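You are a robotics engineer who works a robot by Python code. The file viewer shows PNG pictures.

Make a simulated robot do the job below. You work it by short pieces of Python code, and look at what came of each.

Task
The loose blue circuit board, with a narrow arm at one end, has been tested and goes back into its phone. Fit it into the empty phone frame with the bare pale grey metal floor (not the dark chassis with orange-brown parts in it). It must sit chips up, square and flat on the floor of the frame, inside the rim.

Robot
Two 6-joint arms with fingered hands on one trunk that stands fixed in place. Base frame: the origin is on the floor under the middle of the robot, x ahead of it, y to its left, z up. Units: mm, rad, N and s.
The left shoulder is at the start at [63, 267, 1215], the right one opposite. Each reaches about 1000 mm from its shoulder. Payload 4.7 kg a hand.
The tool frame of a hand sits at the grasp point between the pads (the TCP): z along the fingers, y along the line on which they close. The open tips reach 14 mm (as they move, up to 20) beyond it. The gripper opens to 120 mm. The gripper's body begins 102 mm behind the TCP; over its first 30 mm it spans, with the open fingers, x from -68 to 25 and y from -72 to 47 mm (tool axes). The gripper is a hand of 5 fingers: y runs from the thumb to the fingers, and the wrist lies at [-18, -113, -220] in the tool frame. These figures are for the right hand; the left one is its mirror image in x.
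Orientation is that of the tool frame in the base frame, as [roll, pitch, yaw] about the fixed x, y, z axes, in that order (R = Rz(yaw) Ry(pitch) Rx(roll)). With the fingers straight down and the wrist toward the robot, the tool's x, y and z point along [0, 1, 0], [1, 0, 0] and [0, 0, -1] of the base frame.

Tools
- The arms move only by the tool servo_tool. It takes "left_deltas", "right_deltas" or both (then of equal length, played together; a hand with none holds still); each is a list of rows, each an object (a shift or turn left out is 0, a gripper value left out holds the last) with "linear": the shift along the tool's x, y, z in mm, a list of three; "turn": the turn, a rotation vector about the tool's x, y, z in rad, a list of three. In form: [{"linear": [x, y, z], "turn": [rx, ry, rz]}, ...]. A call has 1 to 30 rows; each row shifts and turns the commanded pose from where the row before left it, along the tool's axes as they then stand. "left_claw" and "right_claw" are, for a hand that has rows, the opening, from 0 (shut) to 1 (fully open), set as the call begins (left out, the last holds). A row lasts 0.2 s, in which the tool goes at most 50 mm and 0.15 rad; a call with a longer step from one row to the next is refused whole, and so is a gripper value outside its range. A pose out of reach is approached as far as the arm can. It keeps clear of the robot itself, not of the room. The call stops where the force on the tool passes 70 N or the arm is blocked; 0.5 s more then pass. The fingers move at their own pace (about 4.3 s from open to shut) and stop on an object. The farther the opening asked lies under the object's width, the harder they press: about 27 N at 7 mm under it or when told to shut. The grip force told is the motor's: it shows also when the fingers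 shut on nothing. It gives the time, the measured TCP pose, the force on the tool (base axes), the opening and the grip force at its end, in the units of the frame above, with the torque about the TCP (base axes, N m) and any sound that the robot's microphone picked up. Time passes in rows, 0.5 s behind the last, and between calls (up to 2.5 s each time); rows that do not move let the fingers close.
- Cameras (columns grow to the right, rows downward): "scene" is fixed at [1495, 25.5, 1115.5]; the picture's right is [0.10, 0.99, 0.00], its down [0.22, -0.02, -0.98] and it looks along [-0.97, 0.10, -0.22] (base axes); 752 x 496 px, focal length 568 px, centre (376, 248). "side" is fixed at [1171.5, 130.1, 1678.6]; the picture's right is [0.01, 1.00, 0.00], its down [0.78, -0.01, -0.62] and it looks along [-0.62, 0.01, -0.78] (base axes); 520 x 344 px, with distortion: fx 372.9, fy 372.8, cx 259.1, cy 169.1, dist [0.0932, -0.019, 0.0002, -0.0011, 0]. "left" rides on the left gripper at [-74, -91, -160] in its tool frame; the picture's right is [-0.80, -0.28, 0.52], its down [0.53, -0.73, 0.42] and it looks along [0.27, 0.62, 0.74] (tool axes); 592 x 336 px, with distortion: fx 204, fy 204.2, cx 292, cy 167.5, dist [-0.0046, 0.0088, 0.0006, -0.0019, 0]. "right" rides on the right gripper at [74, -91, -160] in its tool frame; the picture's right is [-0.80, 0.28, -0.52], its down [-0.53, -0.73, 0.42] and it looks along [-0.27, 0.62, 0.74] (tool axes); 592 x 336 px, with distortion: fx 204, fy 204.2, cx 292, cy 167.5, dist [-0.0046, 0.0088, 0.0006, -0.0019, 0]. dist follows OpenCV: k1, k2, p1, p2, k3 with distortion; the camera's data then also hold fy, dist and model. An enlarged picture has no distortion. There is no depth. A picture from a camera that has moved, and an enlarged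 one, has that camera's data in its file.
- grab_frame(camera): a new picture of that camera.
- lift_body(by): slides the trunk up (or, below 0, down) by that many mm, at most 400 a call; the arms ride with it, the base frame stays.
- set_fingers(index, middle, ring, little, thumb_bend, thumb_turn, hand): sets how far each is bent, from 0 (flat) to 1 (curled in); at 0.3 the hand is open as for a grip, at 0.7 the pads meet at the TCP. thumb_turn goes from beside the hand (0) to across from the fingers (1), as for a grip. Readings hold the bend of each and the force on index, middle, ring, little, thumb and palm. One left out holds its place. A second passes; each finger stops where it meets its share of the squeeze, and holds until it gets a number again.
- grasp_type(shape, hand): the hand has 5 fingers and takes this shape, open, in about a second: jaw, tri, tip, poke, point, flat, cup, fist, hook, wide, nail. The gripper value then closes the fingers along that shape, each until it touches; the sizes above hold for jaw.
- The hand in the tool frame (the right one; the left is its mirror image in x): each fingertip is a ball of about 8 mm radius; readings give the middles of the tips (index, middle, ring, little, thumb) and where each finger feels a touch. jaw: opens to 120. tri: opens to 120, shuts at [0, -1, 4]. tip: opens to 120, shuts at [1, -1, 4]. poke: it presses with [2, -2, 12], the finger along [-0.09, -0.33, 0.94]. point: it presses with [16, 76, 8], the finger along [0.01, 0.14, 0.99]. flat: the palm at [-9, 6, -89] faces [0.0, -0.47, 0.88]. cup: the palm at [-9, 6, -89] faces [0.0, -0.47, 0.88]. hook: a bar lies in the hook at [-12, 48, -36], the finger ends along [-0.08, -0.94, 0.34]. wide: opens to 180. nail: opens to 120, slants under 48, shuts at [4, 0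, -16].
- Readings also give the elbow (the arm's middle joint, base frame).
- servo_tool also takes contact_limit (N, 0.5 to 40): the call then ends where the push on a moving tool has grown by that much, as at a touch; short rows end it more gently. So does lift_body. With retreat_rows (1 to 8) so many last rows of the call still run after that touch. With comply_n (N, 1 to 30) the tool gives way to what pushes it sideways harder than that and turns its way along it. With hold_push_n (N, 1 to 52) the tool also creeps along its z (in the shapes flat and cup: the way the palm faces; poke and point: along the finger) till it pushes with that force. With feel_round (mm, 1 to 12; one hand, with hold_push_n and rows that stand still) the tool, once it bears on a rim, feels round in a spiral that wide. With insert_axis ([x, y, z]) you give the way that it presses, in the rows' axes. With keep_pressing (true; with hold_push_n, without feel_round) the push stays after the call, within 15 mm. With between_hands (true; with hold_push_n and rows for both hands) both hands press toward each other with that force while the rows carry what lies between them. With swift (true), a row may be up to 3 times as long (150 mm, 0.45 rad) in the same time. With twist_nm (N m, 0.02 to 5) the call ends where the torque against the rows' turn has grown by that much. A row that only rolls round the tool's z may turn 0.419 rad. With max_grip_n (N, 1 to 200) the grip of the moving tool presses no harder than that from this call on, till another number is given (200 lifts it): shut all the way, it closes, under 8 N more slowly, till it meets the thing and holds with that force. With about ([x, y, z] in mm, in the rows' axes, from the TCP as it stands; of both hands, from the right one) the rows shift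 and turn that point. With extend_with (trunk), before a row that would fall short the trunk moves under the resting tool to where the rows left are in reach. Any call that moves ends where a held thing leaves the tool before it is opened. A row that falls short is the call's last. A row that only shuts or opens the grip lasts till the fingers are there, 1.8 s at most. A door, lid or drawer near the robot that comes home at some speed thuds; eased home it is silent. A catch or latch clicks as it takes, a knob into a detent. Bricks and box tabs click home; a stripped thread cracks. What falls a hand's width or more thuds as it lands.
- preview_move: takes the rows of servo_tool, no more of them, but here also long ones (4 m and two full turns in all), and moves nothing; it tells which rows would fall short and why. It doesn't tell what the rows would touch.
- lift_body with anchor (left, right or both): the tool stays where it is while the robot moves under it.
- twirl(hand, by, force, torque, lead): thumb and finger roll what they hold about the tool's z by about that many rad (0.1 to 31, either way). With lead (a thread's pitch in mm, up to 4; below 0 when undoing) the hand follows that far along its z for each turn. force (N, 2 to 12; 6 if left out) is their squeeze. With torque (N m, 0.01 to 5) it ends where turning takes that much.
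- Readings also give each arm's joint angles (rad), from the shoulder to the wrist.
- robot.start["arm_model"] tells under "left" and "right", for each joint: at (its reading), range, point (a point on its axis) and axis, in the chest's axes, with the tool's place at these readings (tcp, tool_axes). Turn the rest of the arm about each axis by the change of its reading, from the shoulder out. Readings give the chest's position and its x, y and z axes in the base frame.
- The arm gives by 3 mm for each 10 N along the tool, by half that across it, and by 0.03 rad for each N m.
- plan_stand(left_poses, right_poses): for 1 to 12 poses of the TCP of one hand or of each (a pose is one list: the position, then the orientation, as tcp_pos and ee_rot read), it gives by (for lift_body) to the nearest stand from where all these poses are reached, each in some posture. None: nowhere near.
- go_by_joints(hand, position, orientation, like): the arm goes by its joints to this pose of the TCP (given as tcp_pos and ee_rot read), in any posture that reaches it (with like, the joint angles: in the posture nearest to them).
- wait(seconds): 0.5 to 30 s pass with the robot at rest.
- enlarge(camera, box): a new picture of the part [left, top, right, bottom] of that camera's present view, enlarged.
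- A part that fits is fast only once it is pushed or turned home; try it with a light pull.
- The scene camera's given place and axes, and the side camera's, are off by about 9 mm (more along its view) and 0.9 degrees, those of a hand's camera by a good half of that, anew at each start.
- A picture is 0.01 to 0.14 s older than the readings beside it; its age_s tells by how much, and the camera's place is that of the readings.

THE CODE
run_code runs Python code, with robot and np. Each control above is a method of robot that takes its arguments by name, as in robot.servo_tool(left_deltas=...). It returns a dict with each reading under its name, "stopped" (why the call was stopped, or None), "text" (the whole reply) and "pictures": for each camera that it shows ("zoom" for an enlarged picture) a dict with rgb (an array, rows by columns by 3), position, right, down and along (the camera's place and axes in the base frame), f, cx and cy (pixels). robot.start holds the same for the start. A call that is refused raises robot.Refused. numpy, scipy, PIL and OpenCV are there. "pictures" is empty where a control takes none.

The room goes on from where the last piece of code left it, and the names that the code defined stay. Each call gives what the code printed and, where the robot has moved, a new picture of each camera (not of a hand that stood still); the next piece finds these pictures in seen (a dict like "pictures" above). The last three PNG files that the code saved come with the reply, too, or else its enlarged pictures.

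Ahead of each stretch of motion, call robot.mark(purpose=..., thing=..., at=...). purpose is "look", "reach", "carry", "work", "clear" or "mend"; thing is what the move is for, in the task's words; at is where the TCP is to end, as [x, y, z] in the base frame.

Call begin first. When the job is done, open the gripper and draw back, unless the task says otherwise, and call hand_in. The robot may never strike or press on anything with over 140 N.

Request:
begin()

```text
The code runs in /workdir/runs/start0.
t: 0.0
left_tcp_pos: [466.2, 516.6, 964.3]
left_ee_rot: [-3.141, -0.002, 1.569]
left_wrist_force: [-0.2, -0.9, 0.0]
left_moment: [-0.03, 0.0, 0.0]
left_width: 119.5
left_grasp_force: 0.0
left_shape: jaw
left_bend: [0.3, 0.3, 0.3, 0.3, 0.3, 0.97]
left_finger forces: [0.0, 0.0, 0.0, 0.0, 0.0, 0.1]
left_fingertips: [[-7.1, 67.4, 4.0], [13.4, 67.5, 4.9], [33.0, 68.8, -0.6], [51.5, 67.2, -22.0], [-0.1, -69.0, 3.1]]
left_joint angles: [-0.304, 1.81, 0.0, 2.251, 1.016, -0.719, 0.962]
left_elbow: [86.3, 681.1, 1307.0]
right_tcp_pos: [448.8, -407.8, 942.7]
right_ee_rot: [-3.14, 0.002, 1.572]
right_wrist_force: [0.0, 0.6, 0.6]
right_moment: [-0.02, -0.03, 0.0]
right_width: 119.6
right_grasp_force: 0.1
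right_shape: jaw
right_bend: [0.3, 0.3, 0.3, 0.3, 0.3, 0.97]
right_finger forces: [0.0, 0.0, 0.0, 0.1, 0.1, 0.1]
right_fingertips: [[6.8, 67.7, 3.9], [-12.6, 67.9, 4.7], [-32.6, 69.1, 0.6], [-50.4, 66.4, -21.5], [-0.1, -68.8, 3.2]]
right_joint angles: [0.098, 1.152, 0.0, 2.513, 0.881, -1.553, 0.857]
right_elbow: [131.9, -658.8, 1041.7]
trunk travel left (down, up): [-691.0, 249.0]
chest position: [2.8, -0.2, 1213.8]
chest axes: [[1.0, 0.0, -0.0022], [0.0, 1.0, -0.0003], [0.0022, 0.0003, 1.0]]
at 0 s; pictures: scene, right, left, side
```

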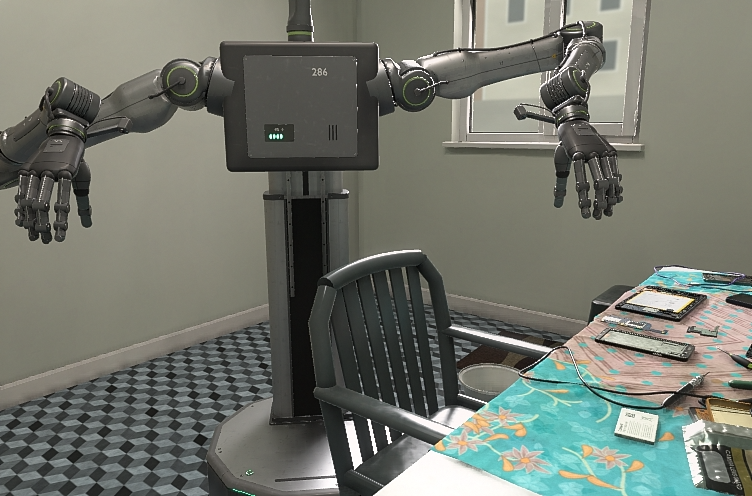

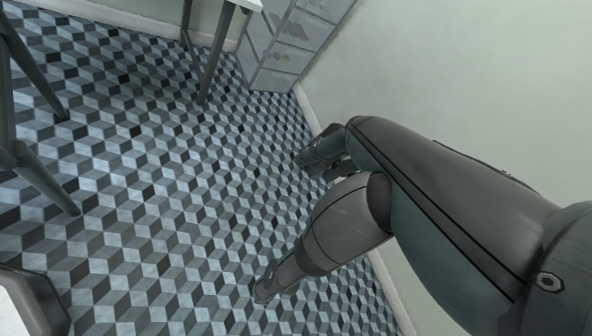

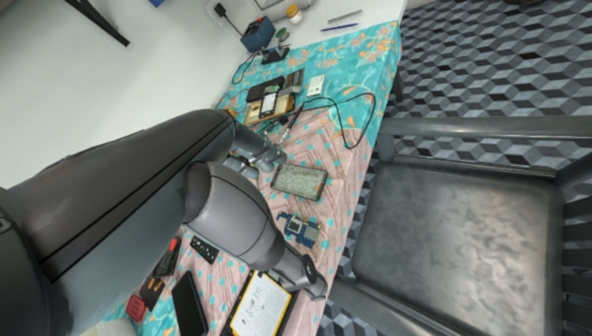

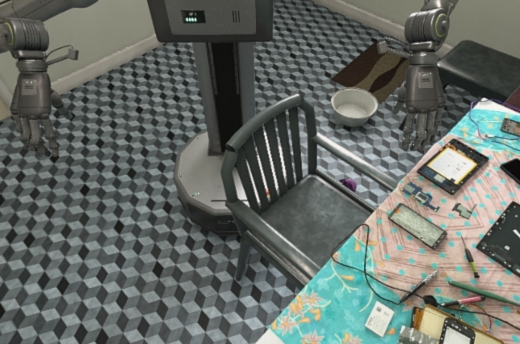

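```python
from PIL import Image
import cv2
def save(p,name,s=1):
    im=Image.fromarray(np.asarray(p['rgb']).astype(np.uint8))
    if s!=1: im=im.resize((int(im.width*s),int(im.height*s)),Image.LANCZOS)
    im.save(name)
print(robot.start.keys())
for k,p in robot.start['pictures'].items():
    print(k,{a:(b if a!='rgb' else b.shape) for a,b in p.items()})
zs=robot.enlarge(camera='side',box=[370,130,520,270])['pictures']['zoom']
zc=robot.enlarge(camera='scene',box=[572,260,752,390])['pictures']['zoom']
zl=robot.enlarge(camera='left',box=[220,140,380,290])['pictures']['zoom']
for z in (zs,zc,zl): print({a:(b if a!='rgb' else b.shape) for a,b in z.items()})
save(zs,'a.png');save(zc,'b.png');save(zl,'c.png')
print(robot.start['arm_model'])
```

```text
dict_keys(['stopped', 'text', 't', 'left_tcp_pos', 'left_ee_rot', 'left_wrist_force', 'left_moment', 'left_width', 'left_grasp_force', 'left_shape', 'left_bend', 'left_finger forces', 'left_fingertips', 'left_joint angles', 'left_elbow', 'right_tcp_pos', 'right_ee_rot', 'right_wrist_force', 'right_moment', 'right_width', 'right_grasp_force', 'right_shape', 'right_bend', 'right_finger forces', 'right_fingertips', 'right_joint angles', 'right_elbow', 'trunk travel left (down, up)', 'chest position', 'chest axes', 'pictures', 'arm_model'])
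scene {'position': array([1495. ,   25.5, 1115.5]), 'right': array([0.1025, 0.9947, 0.    ]), 'down': array([ 0.2174, -0.0224, -0.9758]), 'along': array([-0.9707,  0.1   , -0.2185]), 'f': 568.2, 'cx': 376.0, 'cy': 248.0, 'age_s': 0.024, 'rgb': (496, 752, 3)}
right {'position': array([ 358. , -334.1, 1101.2]), 'right': array([ 0.2812, -0.804 ,  0.5239]), 'down': array([-0.7329, -0.5324, -0.4236]), 'along': array([ 0.6195, -0.2649, -0.7389]), 'f': 204.0, 'cx': 292.0, 'cy': 167.5, 'fy': 204.2, 'dist': array([-0.0046,  0.0088,  0.0006, -0.0019,  0.    ]), 'model': 'radial', 'age_s': 0.033, 'rgb': (336, 592, 3)}
left {'position': array([ 377.2,  443.4, 1123.9]), 'right': array([-0.2808, -0.8039, -0.5243]), 'down': array([-0.7323,  0.5325, -0.4244]), 'along': array([ 0.6204,  0.2648, -0.7382]), 'f': 204.0, 'cx': 292.0, 'cy': 167.5, 'fy': 204.2, 'dist': array([-0.0046,  0.0088,  0.0006, -0.0019,  0.    ]), 'model': 'radial', 'age_s': 0.02, 'rgb': (336, 592, 3)}
side {'position': array([1171.5,  130.1, 1678.6]), 'right': array([0.0103, 0.9999, 0.    ]), 'down': array([ 0.7817, -0.0081, -0.6236]), 'along': array([-0.6236,  0.0064, -0.7817]), 'f': 372.9, 'cx': 259.1, 'cy': 169.1, 'fy': 372.8, 'dist': array([ 0.0932, -0.019 ,  0.0002, -0.0011,  0.    ]), 'model': 'radial', 'age_s': 0.038, 'rgb': (344, 520, 3)}
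{'position': array([1171.5,  130.1, 1678.6]), 'right': array([0.0103, 0.9999, 0.    ]), 'down': array([ 0.7817, -0.0081, -0.6236]), 'along': array([-0.6236,  0.0064, -0.7817]), 'f': 934.1, 'cx': -132.3, 'cy': 97.2, 'age_s': 0.038, 'rgb': (347, 520, 3)}
{'position': array([1495. ,   25.5, 1115.5]), 'right': array([0.1025, 0.9947, 0.    ]), 'down': array([ 0.2174, -0.0224, -0.9758]), 'along': array([-0.9707,  0.1   , -0.2185]), 'f': 2167.8, 'cx': -682.6, 'cy': -45.8, 'age_s': 0.024, 'rgb': (496, 752, 3)}
{'position': array([ 377.2,  443.4, 1123.9]), 'right': array([-0.2808, -0.8039, -0.5243]), 'down': array([-0.7323,  0.5325, -0.4244]), 'along': array([ 0.6204,  0.2648, -0.7382]), 'f': 455.3, 'cx': 277.6, 'cy': 61.4, 'age_s': 0.02, 'rgb': (335, 592, 3)}
{'left': {'at': [-0.30456, 1.81026, 0.0, 2.2506, 1.01631, -0.71925, 0.96185], 'range': [[-1.15192, 2.96706], [-0.40143, 2.56563], [0.0, 0.0], [0.03491, 2.51327], [-2.86234, 2.86234], [-2.00713, 2.00713], [-3.00197, 3.00197]], 'point': [[67.3, 190.9, 0.5], [60.6, 266.1, 1.5], [58.2, 390.5, 32.3], [83.6, 683.4, 94.8], [181.2, 653.2, 56.3], [348.4, 533.2, -26.2], [381.6, 533.2, -70.1]], 'axis': [[0.0006, -0.9552, -0.2958], [0.9546, 0.0887, -0.2843], [0.0, 0.0, 0.0], [-0.2972, 0.2239, -0.9282], [-0.7541, 0.5412, 0.372], [-0.6544, -0.5713, -0.4954], [-0.6039, 0.0006, 0.797]], 'slides': [False, False, False, False, False, False, False], 'tcp': [462.4, 515.2, -246.2], 'tool_axes': [[0.0011, 1.0, 0.0001], [1.0, -0.0011, 0.0027], [0.0027, 0.0001, -1.0]]}, 'right': {'at': [0.09739, 1.15244, 0.0, 2.51345, 0.88139, -1.55334, 0.85661], 'range': [[-1.15192, 2.96706], [-0.40143, 2.56563], [0.0, 0.0], [0.03491, 2.51327], [-2.86234, 2.86234], [-2.00713, 2.00713], [-3.00197, 3.00197]], 'point': [[67.3, -191.7, 0.4], [69.5, -267.2, 0.5], [77.8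, -384.1, -51.2], [129.5, -655.9, -168.7], [212.3, -593.7, -134.0], [330.3, -426.3, -49.2], [363.5, -426.2, -93.1]], 'axis': [[-0.0006, -0.9554, 0.2952], [-0.995, -0.0287, -0.0952], [0.0, 0.0, 0.0], [-0.0753, -0.4077, 0.91], [0.5322, 0.7553, 0.3824], [0.6028, -0.6552, 0.4553], [0.6036, 0.0013, -0.7973]], 'slides': [False, False, False, False, False, False, False], 'tcp': [444.2, -408.1, -269.2], 'tool_axes': [[-0.0006, 1.0, 0.0013], [1.0, 0.0006, 0.0023], [0.0023, 0.0013, -1.0]]}}
at 0 s; pictures: a.png, b.png, c.png
```

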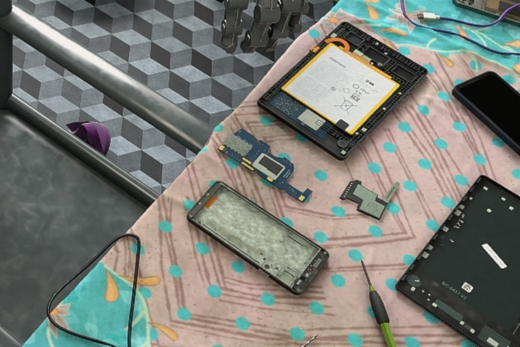

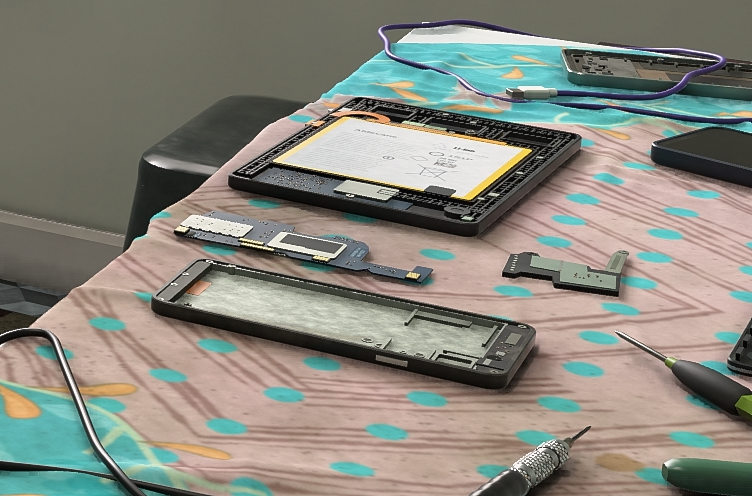

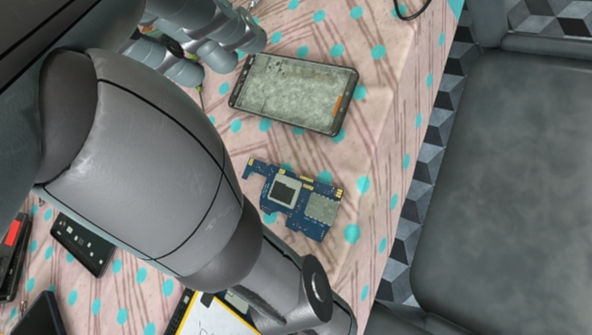

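```python
zs=robot.enlarge(camera='side',box=[380,175,470,255])['pictures']['zoom']
zc=robot.enlarge(camera='scene',box=[585,305,705,370])['pictures']['zoom']
zl=robot.enlarge(camera='left',box=[255,155,345,255])['pictures']['zoom']
for z in (zs,zc,zl): print({a:(b if a!='rgb' else b.shape) for a,b in z.items()})
save(zs,'a.png',3);save(zc,'b.png',2);save(zl,'c.png',3)
```

```text
{'position': array([1171.5,  130.1, 1678.6]), 'right': array([0.0103, 0.9999, 0.    ]), 'down': array([ 0.7817, -0.0081, -0.6236]), 'along': array([-0.6236,  0.0064, -0.7817]), 'f': 1634.5, 'cx': -452.8, 'cy': -25.1, 'age_s': 0.038, 'rgb': (347, 520, 3)}
{'position': array([1495. ,   25.5, 1115.5]), 'right': array([0.1025, 0.9947, 0.    ]), 'down': array([ 0.2174, -0.0224, -0.9758]), 'along': array([-0.9707,  0.1   , -0.2185]), 'f': 3560.5, 'cx': -1309.7, 'cy': -312.9, 'age_s': 0.024, 'rgb': (496, 752, 3)}
{'position': array([ 377.2,  443.4, 1123.9]), 'right': array([-0.2808, -0.8039, -0.5243]), 'down': array([-0.7323,  0.5325, -0.4244]), 'along': array([ 0.6204,  0.2648, -0.7382]), 'f': 682.7, 'cx': 268.8, 'cy': 41.8, 'age_s': 0.02, 'rgb': (335, 592, 3)}
at 0 s; pictures: a.png, b.png, c.png
```

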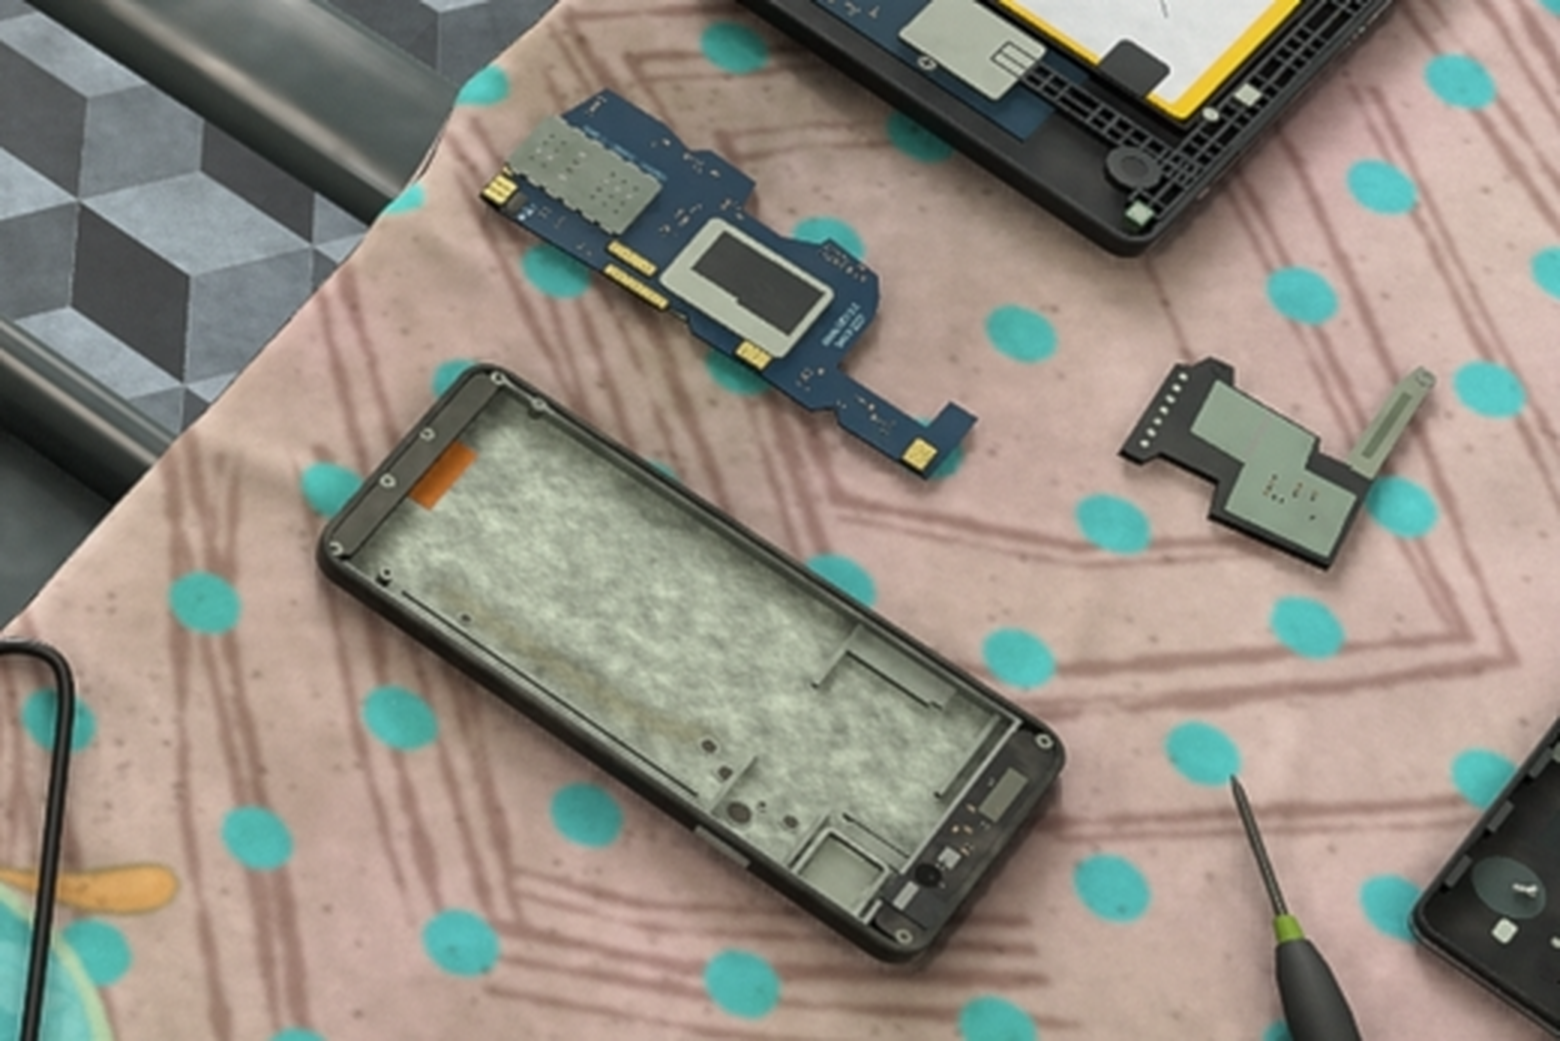

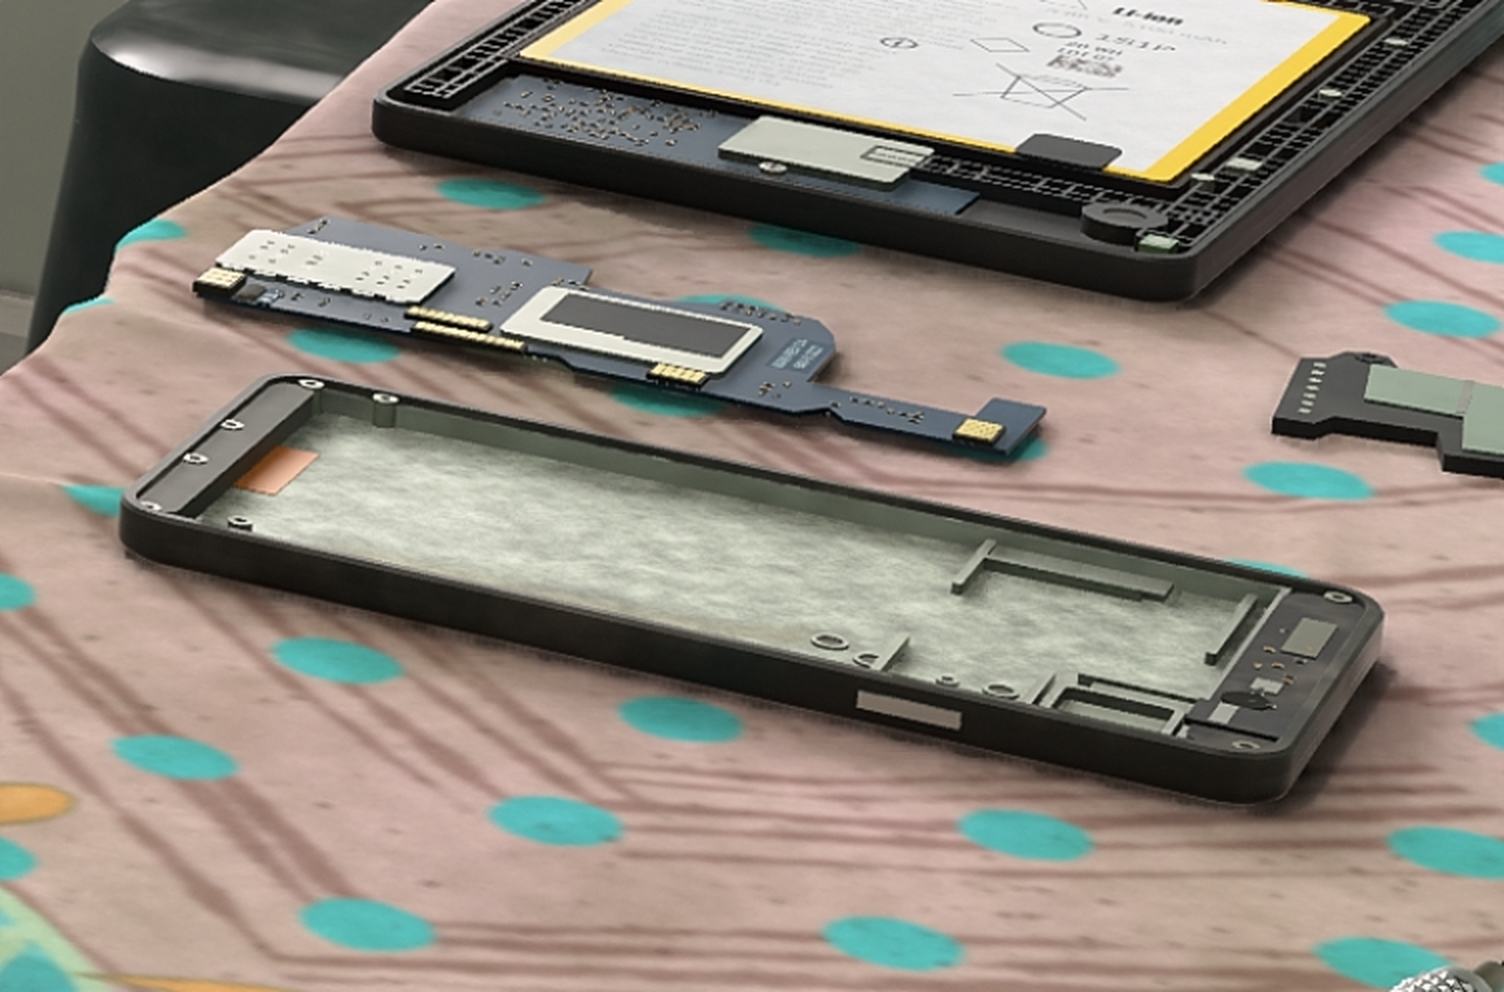

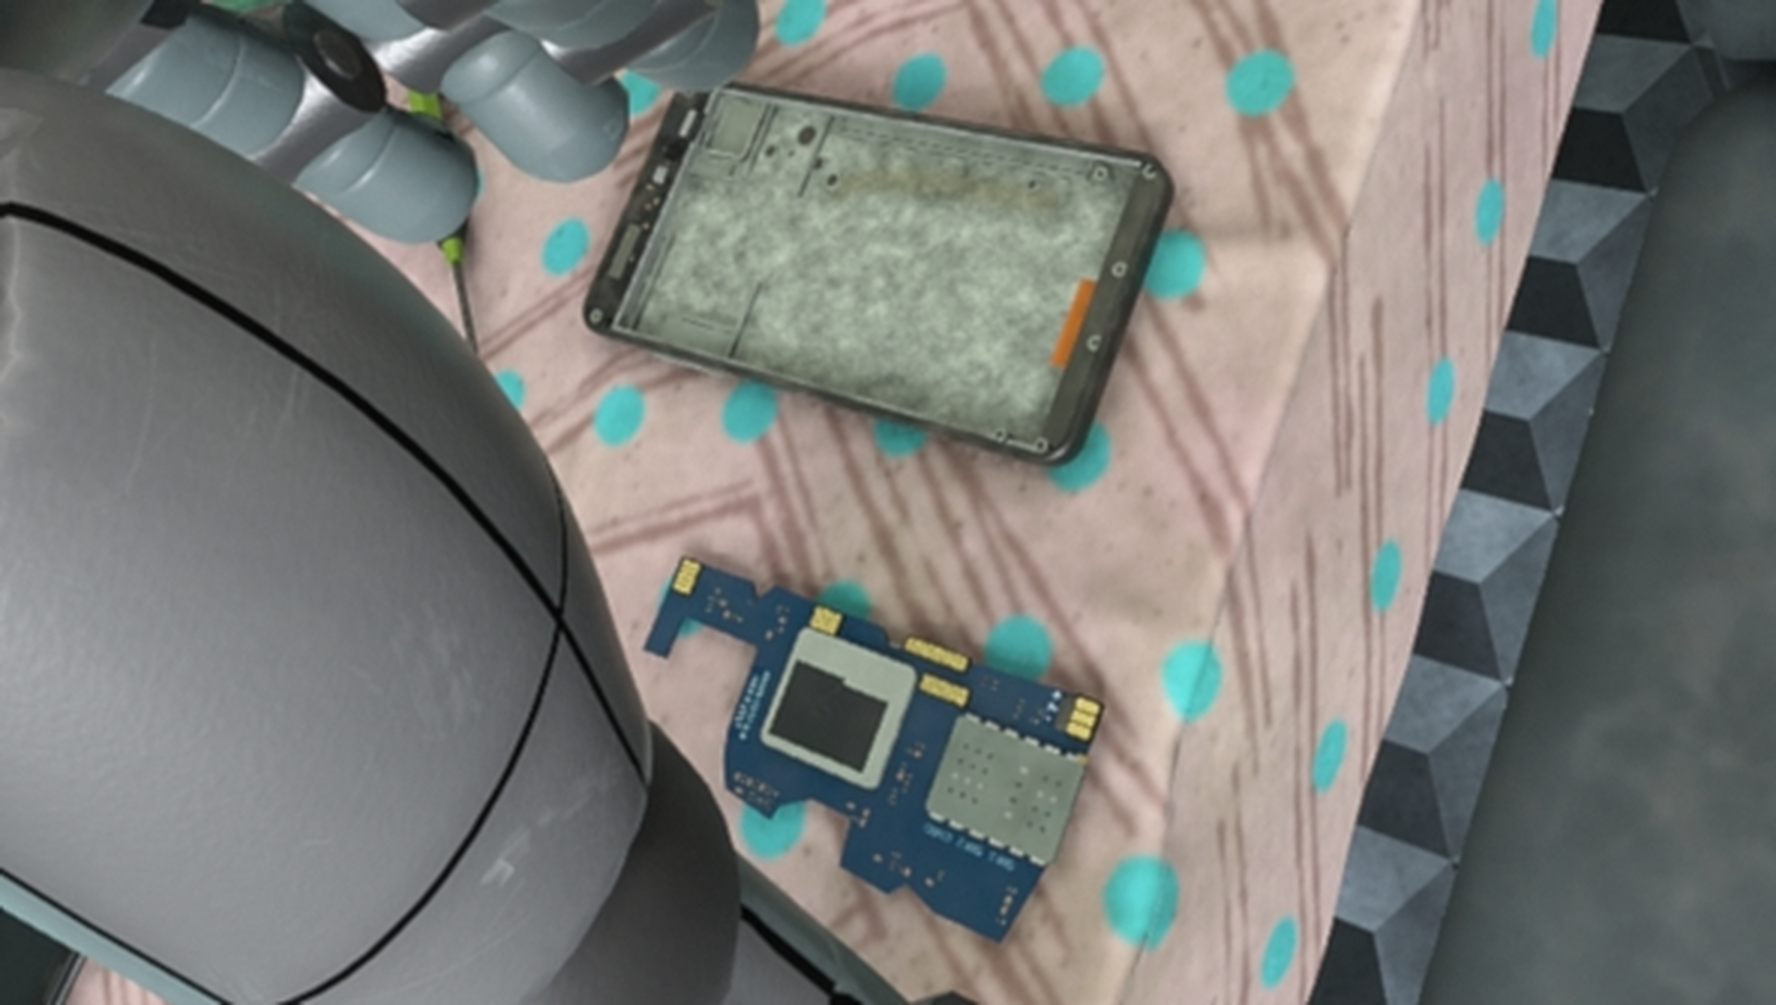

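```python
from scipy.spatial.transform import Rotation as Rot
from scipy.optimize import least_squares
def camR(p): 
    R=np.array([p['right'],p['down'],p['along']],float).T
    u,s,vt=np.linalg.svd(R); return u@vt
def ray(p,uv,s=1):
    u=(uv[0]+0.5)/s-0.5; v=(uv[1]+0.5)/s-0.5
    d=np.array([(u-p['cx'])/p['f'],(v-p['cy'])/p.get('fy',p['f']),1.0])
    d=camR(p)@d
    return np.array(p['position'],float),d/np.linalg.norm(d)
def tri(rs):
    A=np.zeros((3,3));b=np.zeros(3)
    for o,d in rs:
        M=np.eye(3)-np.outer(d,d);A+=M;b+=M@o
    X=np.linalg.solve(A,b)
    return X,[np.linalg.norm(np.cross(X-o,d)) for o,d in rs]
def proj(p,X,s=1):
    c=(np.atleast_2d(X)-p['position'])@camR(p)
    uv=np.c_[c[:,0]/c[:,2]*p['f']+p['cx'],c[:,1]/c[:,2]*p.get('fy',p['f'])+p['cy']]
    return (uv+0.5)*s-0.5
Z0={'a':(zs,3),'b':(zc,2),'c':(zl,3)}
obs={
'S1':dict(a=(498,378),b=(311,383),c=(1041,444)),
'S2':dict(a=(427,434),b=(232,425),c=(1094,343)),
'S3':dict(a=(388,481),b=(196,458),c=(1119,269)),
'S4':dict(a=(336,548),b=(150,508),c=(1149,172)),
'S5':dict(a=(1044,741),b=(1338,596),c=(596,316)),
'S6':dict(a=(903,936),b=(1245,745)),
'S7':dict(a=(539,403),b=(385,398),c=(1001,436)),
'G1':dict(a=(920,453),b=(979,429),c=(686,576)),
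'G2':dict(a=(499,188),b=(220,277),c=(1082,717)),
'G3':dict(a=(754,354),b=(678,373),c=(825,620)),
'B1':dict(a=(606,89),b=(325,217),c=(1001,940)),
'B2':dict(a=(976,416),b=(1047,404),c=(645,650)),
'O1':dict(a=(476,454),b=(319,454),c=(1051,363)),
'O2':dict(a=(433,510),b=(275,493),c=(1081,280)),
'H1':dict(a=(709,746),b=(829,640),c=(832,180)),
'D1':dict(a=(399,717),b=(337,660),c=(1073,75)),
'D2':dict(a=(586,815),b=(680,719),c=(920,82)),
'D3':dict(a=(204,603),c=(1260,83)),
'D4':dict(a=(1112,887),b=(1460,853),c=(565,246)),
'D5':dict(a=(1020,333),b=(1060,359)),
}
for k,o in obs.items():
    X,e=tri([ray(Z0[c][0],uv,Z0[c][1]) for c,uv in o.items()])
    print(k,X.round(1),np.round(e,1))
```

```text
S1 [574.6 549.1 755.5] [5.  7.4 5.2]
S2 [588.9 529.9 755.2] [4.9 7.3 5.2]
S3 [601.  518.3 755.4] [4.8 7.3 5.1]
S4 [617.9 503.2 755.2] [4.8 7.3 5.2]
S5 [667.1 641.8 756.7] [4.3 6.6 4.4]
S6 [701.6 605.3 746.2] [2. 2.]
S7 [581.1 556.6 755.4] [4.9 7.3 5.1]
G1 [593.1 639.1 752.4] [4.9 7.4 4.9]
G2 [520.7 563.7 751.9] [5.4 7.8 5.6]
G3 [566.5 609.8 752. ] [5.1 7.5 5.1]
B1 [491.  596.4 749.9] [5.6 7.8 5.3]
B2 [583.1 655.2 751.5] [4.9 6.8 4.5]
O1 [592.1 541.2 751.7] [4.9 7.2 5.2]
O2 [606.1 527.8 751.7] [4.8 7.3 5. ]
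H1 [665.4 572.5 752.7] [4.4 6.9 4.7]
D1 [655.9 510.  748.6] [4.7 7.  4.9]
D2 [679.3 544.1 748.5] [4.3 6.7 4.7]
D3 [626.8 475.4 755.8] [1.1 1.1]
D4 [697.5 648.2 741.3] [ 9.8 17.  10.9]
D5 [545.2 681.9 737.2] [2.4 2.4]
at 0 s; pictures: none, as the robot has not moved
```

```python
obs['D4'].pop('b')
keys=list(obs)
X0=np.array([tri([ray(Z0[c][0],uv,Z0[c][1]) for c,uv in obs[k].items()])[0] for k in keys])
def corr(p,d):
    R=camR(p); R2=R@Rot.from_rotvec(d[3:6]).as_matrix()
    q=dict(p); q['position']=np.array(p['position'])+R@d[:3]; q['right'],q['down'],q['along']=R2.T
    return q
sig={'a':np.r_[5,5,7,[0.009]*3],'b':np.r_[5,5,7,[0.009]*3],'c':np.r_[3,3,4,[0.005]*3]}
def res(x):
    r=[];C={}
    for i,c in enumerate('abc'):
        d=x[6*i:6*i+6]; C[c]=corr(Z0[c][0],d*sig[c]); r+=list(d)
    P=x[18:].reshape(-1,3)
    for k,X in zip(keys,P):
        for c,uv in obs[k].items(): r+=list((proj(C[c],X,Z0[c][1])[0]-uv)/1.5)
    return np.array(r)
s=least_squares(res,np.r_[np.zeros(18),X0.ravel()],loss='soft_l1')
print(s.x[:18].reshape(3,6).round(2), np.abs(s.fun[18:]).max(), s.fun[18:].std())
P0=dict(zip(keys,s.x[18:].reshape(-1,3)))
for k in keys: print(k,P0[k].round(1))
C0={c:corr(Z0[c][0],s.x[6*i:6*i+6]*sig[c]) for i,c in enumerate('abc')}
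def ortho(p,c,ang,z,w=200,h=170,k=6):
    ux=np.array([np.cos(ang),np.sin(ang),0]);uy=np.array([-np.sin(ang),np.cos(ang),0])
    a,b=np.meshgrid((np.arange(w*k)-w*k/2)/k,-(np.arange(h*k)-h*k/2)/k)
    X=np.array([c[0],c[1],z])+a[...,None]*ux+b[...,None]*uy
    uv=proj(p,X.reshape(-1,3)).reshape(h*k,w*k,2).astype(np.float32)
    return cv2.remap(np.asarray(p['rgb']).astype(np.uint8),uv[...,0],uv[...,1],cv2.INTER_CUBIC)
d=P0['S5']-P0['S1'];ang=np.arctan2(d[1],d[0]);print(np.degrees(ang))
cen=(P0['S1']+P0['S5'])/2+np.array([-10,10,0])
for c in 'abc': Image.fromarray(ortho(C0[c],cen,ang,P0['B1'][2],k=7)).save(c+'.png')
print(cen)
```

```text
[[-0.31  0.03 -0.33 -0.72  0.21  0.33]
 [ 0.84  0.07  0.17  0.56  0.65  0.29]
 [ 0.22 -0.04 -0.1   0.04  0.04 -0.06]] 1.8236153202239318 0.38631641983681986
S1 [579.6 551.7 755.2]
S2 [593.9 532.4 755. ]
S3 [606.1 520.7 755.2]
S4 [622.9 505.4 755.1]
S5 [672.7 644.5 756. ]
S6 [717.5 600.9 756.2]
S7 [586.2 559.3 755. ]
G1 [598.3 642.1 751.5]
G2 [525.4 566.6 751.5]
G3 [571.5 612.7 751.2]
B1 [495.6 599.5 749.4]
B2 [588.3 658.4 750.6]
O1 [597.2 543.7 751.4]
O2 [611.  530.1 751.5]
H1 [670.9 574.8 752.3]
D1 [661.2 512.2 748.4]
D2 [684.7 546.2 748.4]
D3 [632.1 476.3 748.1]
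D4 [703.5 651.6 749.1]
D5 [564.7 676.4 748.2]
44.88969241748557
[616.12365862 608.08424579 755.5667709 ]
at 0 s; pictures: a.png, b.png, c.png
```

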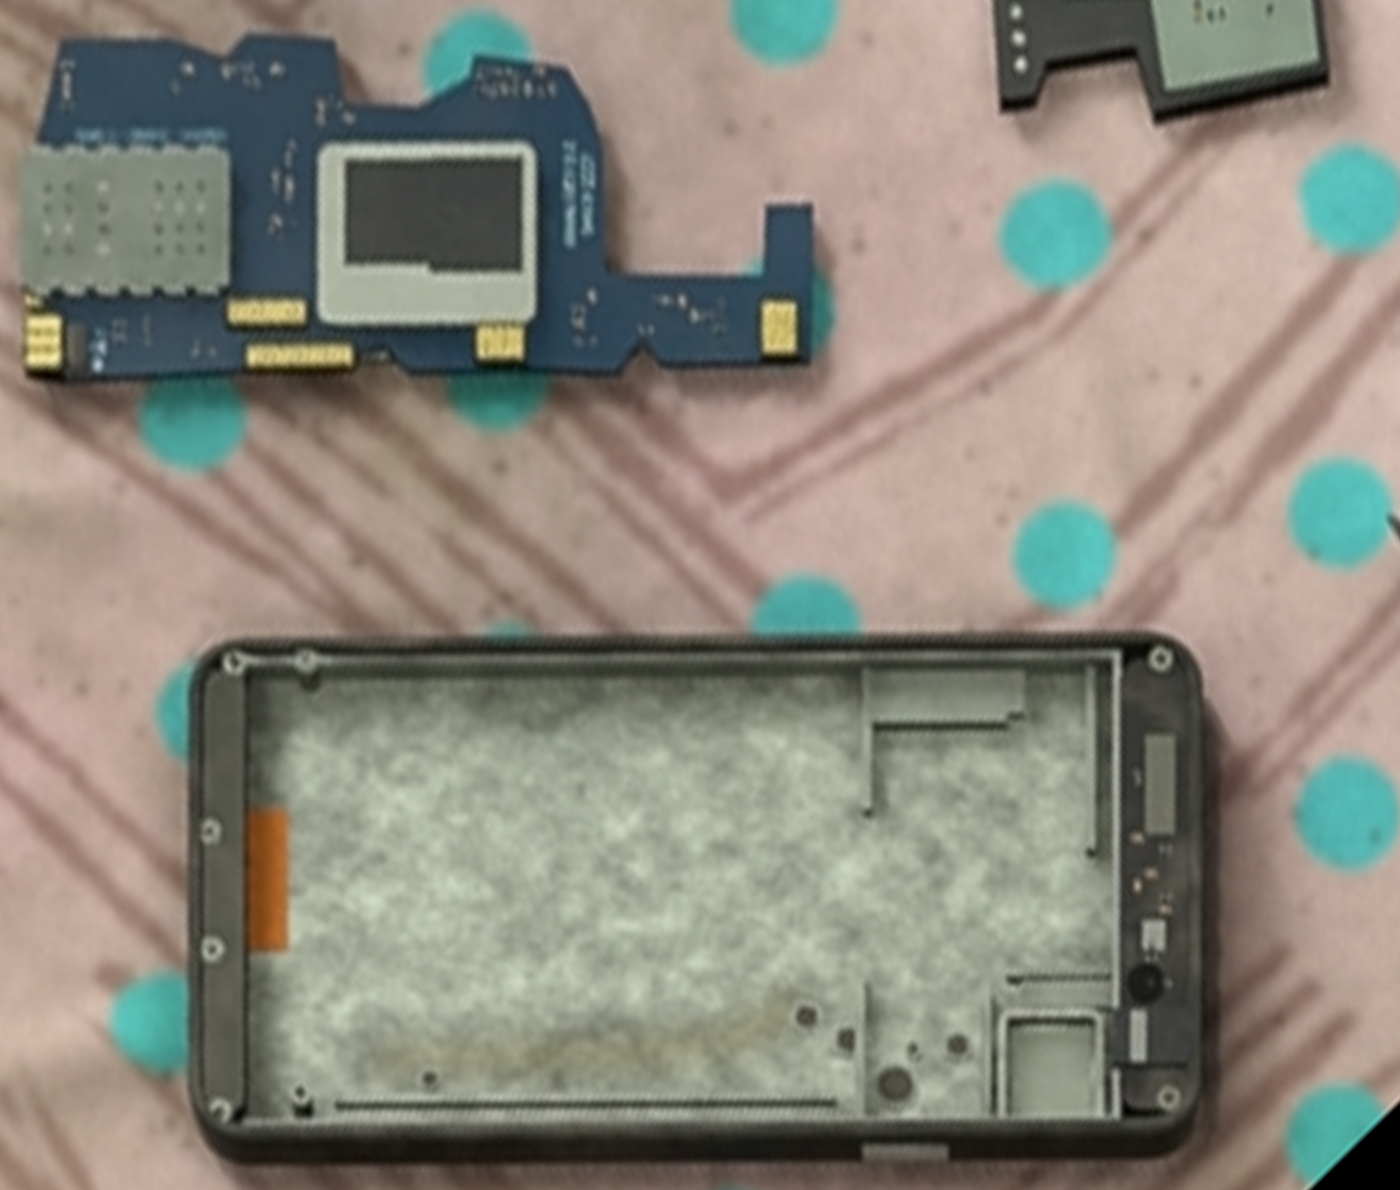

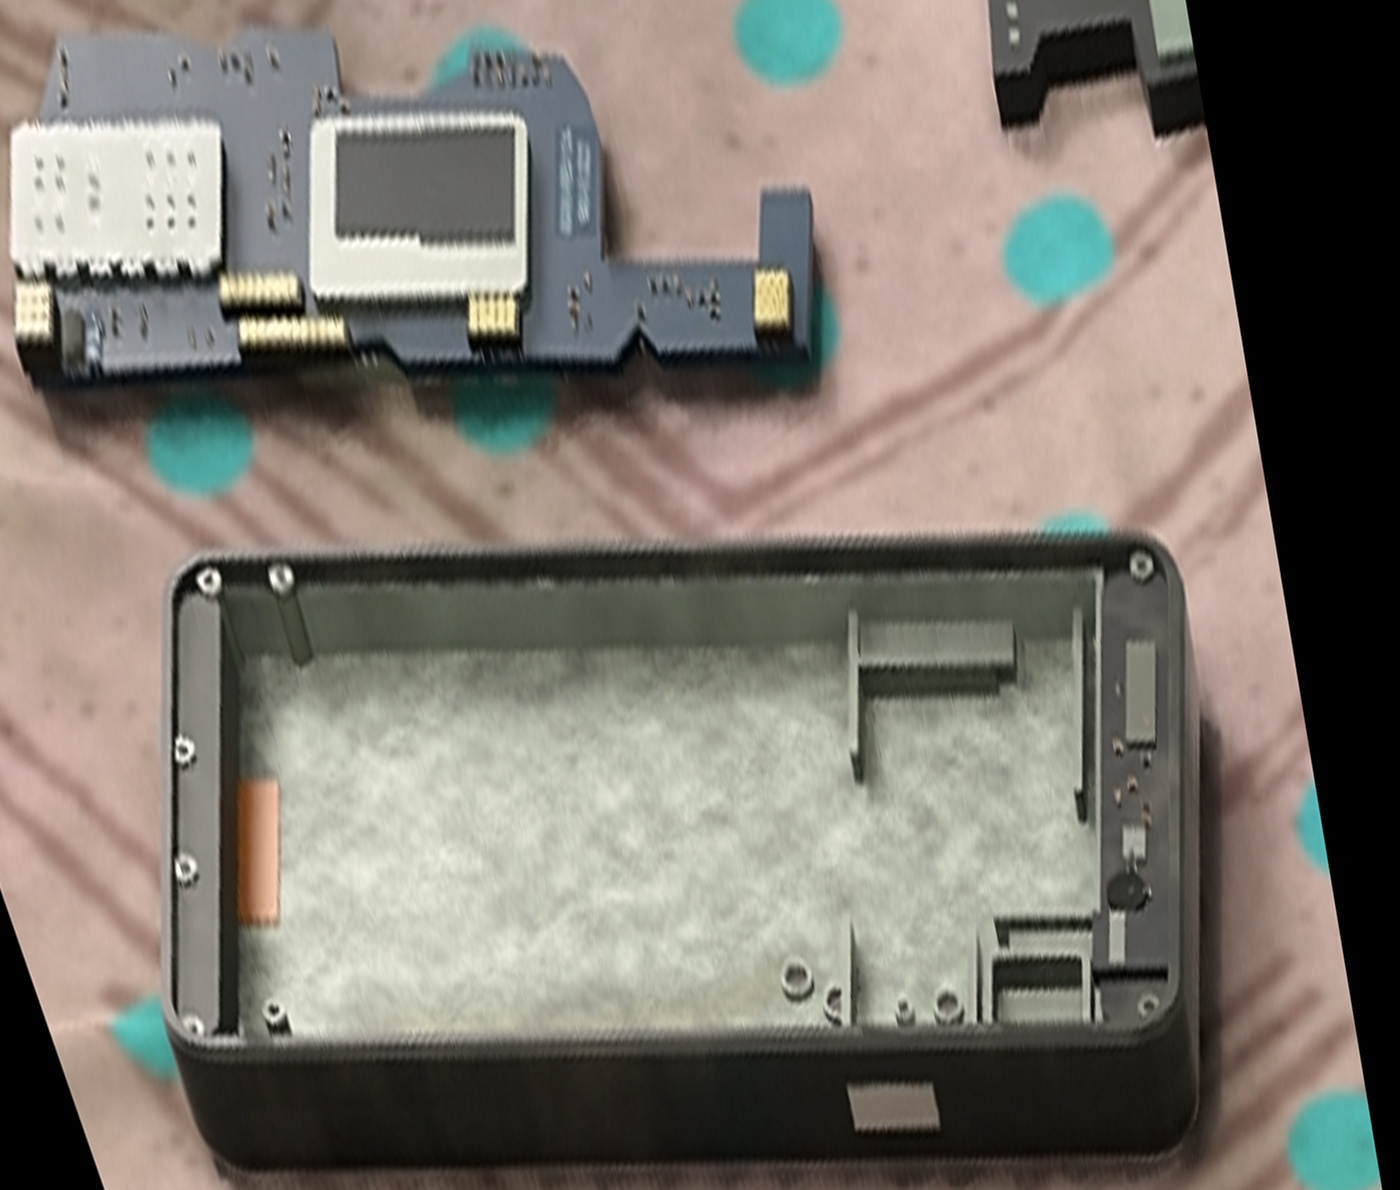

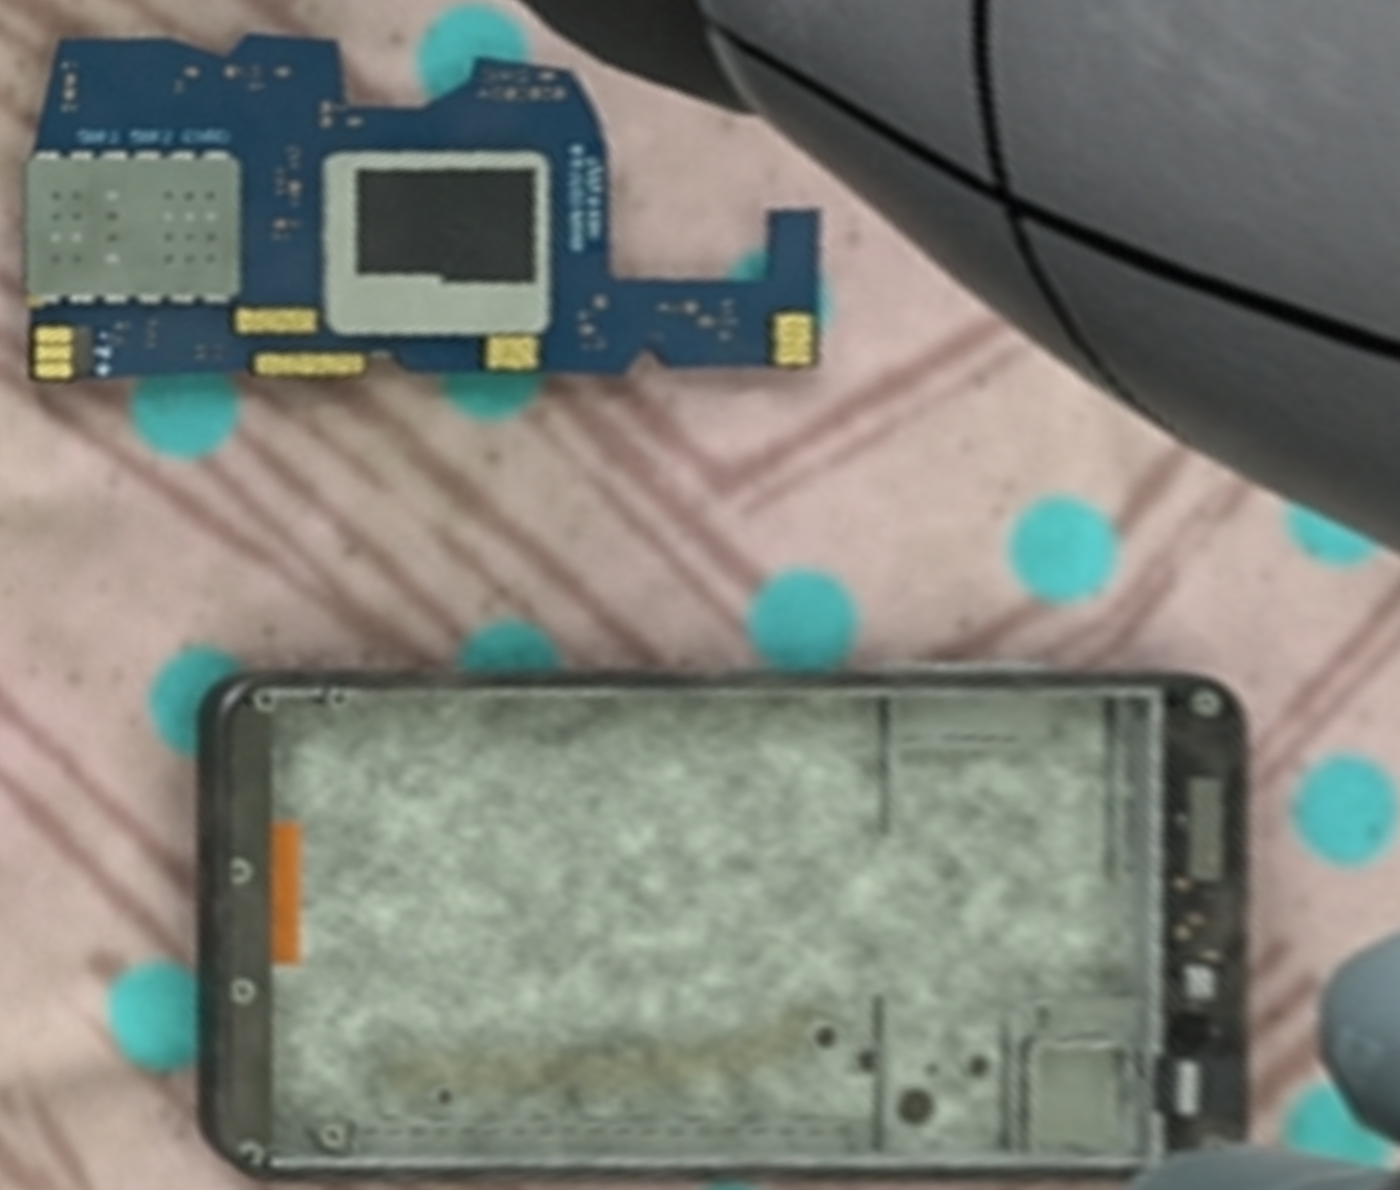

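```python
F0={'left':204.0,'scene':568.2,'side':372.9}
WH={'left':(592,336),'scene':(752,496),'side':(520,344)}
def big(cam,box,zoom=6):
    W,H=WH[cam]; tw,th=W/zoom,H/zoom
    l,t,r,b=box; l=max(l,0);t=max(t,0);r=min(r,W);b=min(b,H)
    nx=max(1,int(np.ceil((r-l-tw)/(tw*0.88)))+1); ny=max(1,int(np.ceil((b-t-th)/(th*0.88)))+1)
    tiles=[]
    for y in (np.linspace(t,b-th,ny) if ny>1 else [min(max((t+b-th)/2,0),H-th)]):
        for x in (np.linspace(l,r-tw,nx) if nx>1 else [min(max((l+r-tw)/2,0),W-tw)]):
            tiles.append(robot.enlarge(camera=cam,box=[int(round(x)),int(round(y)),int(round(x+tw)),int(round(y+th))])['pictures']['zoom'])
    f=F0[cam]*zoom
    x0=min(-p['cx']/p['f'] for p in tiles);x1=max((p['rgb'].shape[1]-1-p['cx'])/p['f'] for p in tiles)
    y0=min(-p['cy']/p['f'] for p in tiles);y1=max((p['rgb'].shape[0]-1-p['cy'])/p['f'] for p in tiles)
    w=int((x1-x0)*f)+1;h=int((y1-y0)*f)+1
    gx,gy=np.meshgrid(np.arange(w)/f+x0,np.arange(h)/f+y0)
    acc=np.zeros((h,w,3));ws=np.zeros((h,w))
    for p in tiles:
        u=(gx*p['f']+p['cx']).astype(np.float32);v=(gy*p['f']+p['cy']).astype(np.float32)
        hh,ww=p['rgb'].shape[:2]
        wt=np.clip(np.minimum(np.minimum(u+.5,ww-.5-u),np.minimum(v+.5,hh-.5-v)),0,20)
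        acc+=cv2.remap(np.asarray(p['rgb']).astype(np.float32),u,v,cv2.INTER_CUBIC,borderMode=cv2.BORDER_REPLICATE)*wt[...,None];ws+=wt
    q={k:tiles[0][k] for k in ('position','right','down','along')}
    q.update(f=f,cx=-x0*f,cy=-y0*f,rgb=np.clip(acc/np.maximum(ws,1e-6)[...,None],0,255).astype(np.uint8))
    return q
L0=big('left',[240,130,370,290]); print(L0['rgb'].shape)
A0=big('side',[350,130,520,290]); B0=big('scene',[540,260,752,400])
AH0=big('side',[370,0,470,160]); BH0=big('scene',[500,50,640,230])
st0=robot.start
save(L0,'a.png',1.5);save(AH0,'b.png');save(BH0,'c.png')
def pose(r,h='left'): return np.array(r[h+'_tcp_pos'],float),Rot.from_euler('xyz',r[h+'_ee_rot']).as_matrix()
def Rdown(a): # tool x along angle a
    x=np.array([np.cos(a),np.sin(a),0]);z=np.array([0,0,-1.]);return np.array([x,np.cross(z,x),z]).T
def rows_from(p,R,poses):
    rows=[]
    for p2,R2 in poses:
        rows.append({'linear':(R.T@(p2-p)).tolist(),'turn':Rot.from_matrix(R.T@R2).as_rotvec().tolist()});p,R=p2,R2
    return rows
def line(p,R,p2,R2,n,ease=True):
    rv=Rot.from_matrix(R.T@R2).as_rotvec();out=[]
    for i in range(1,n+1):
        s=i/n
        if ease: s=s*s*(3-2*s)
        out.append((p+(p2-p)*s,R@Rot.from_rotvec(rv*s).as_matrix()))
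    return out
ux=np.array([np.cos(ang),np.sin(ang),0]);uy=np.array([-np.sin(ang),np.cos(ang),0])
G=cen+ux*(400-700)/7+uy*(595-238)/7; G[2]=748.3; print(G)
p,R=pose(st0)
T=G+ux*33-uy*94
pv=robot.preview_move(left_deltas=rows_from(p,R,[(G+[0,0,60],Rdown(ang)),(G,Rdown(ang)),(G+[0,0,30],Rdown(ang)),(T+[0,0,30],Rdown(ang)),(T,Rdown(ang))]))
print(pv['text'])
```

```text
(960, 781, 3)
[549.76784465 613.96987636 748.3       ]
every row is in reach
left fingertips at the last pose, as now bent (base frame): [[681.0, 517.0, 746.0], [695.0, 531.0, 745.0], [710.0, 544.0, 750.0], [721.0, 558.0, 772.0], [589.0, 618.0, 747.0]]
at 0 s; pictures: scene, side, a.png, b.png, c.png
```

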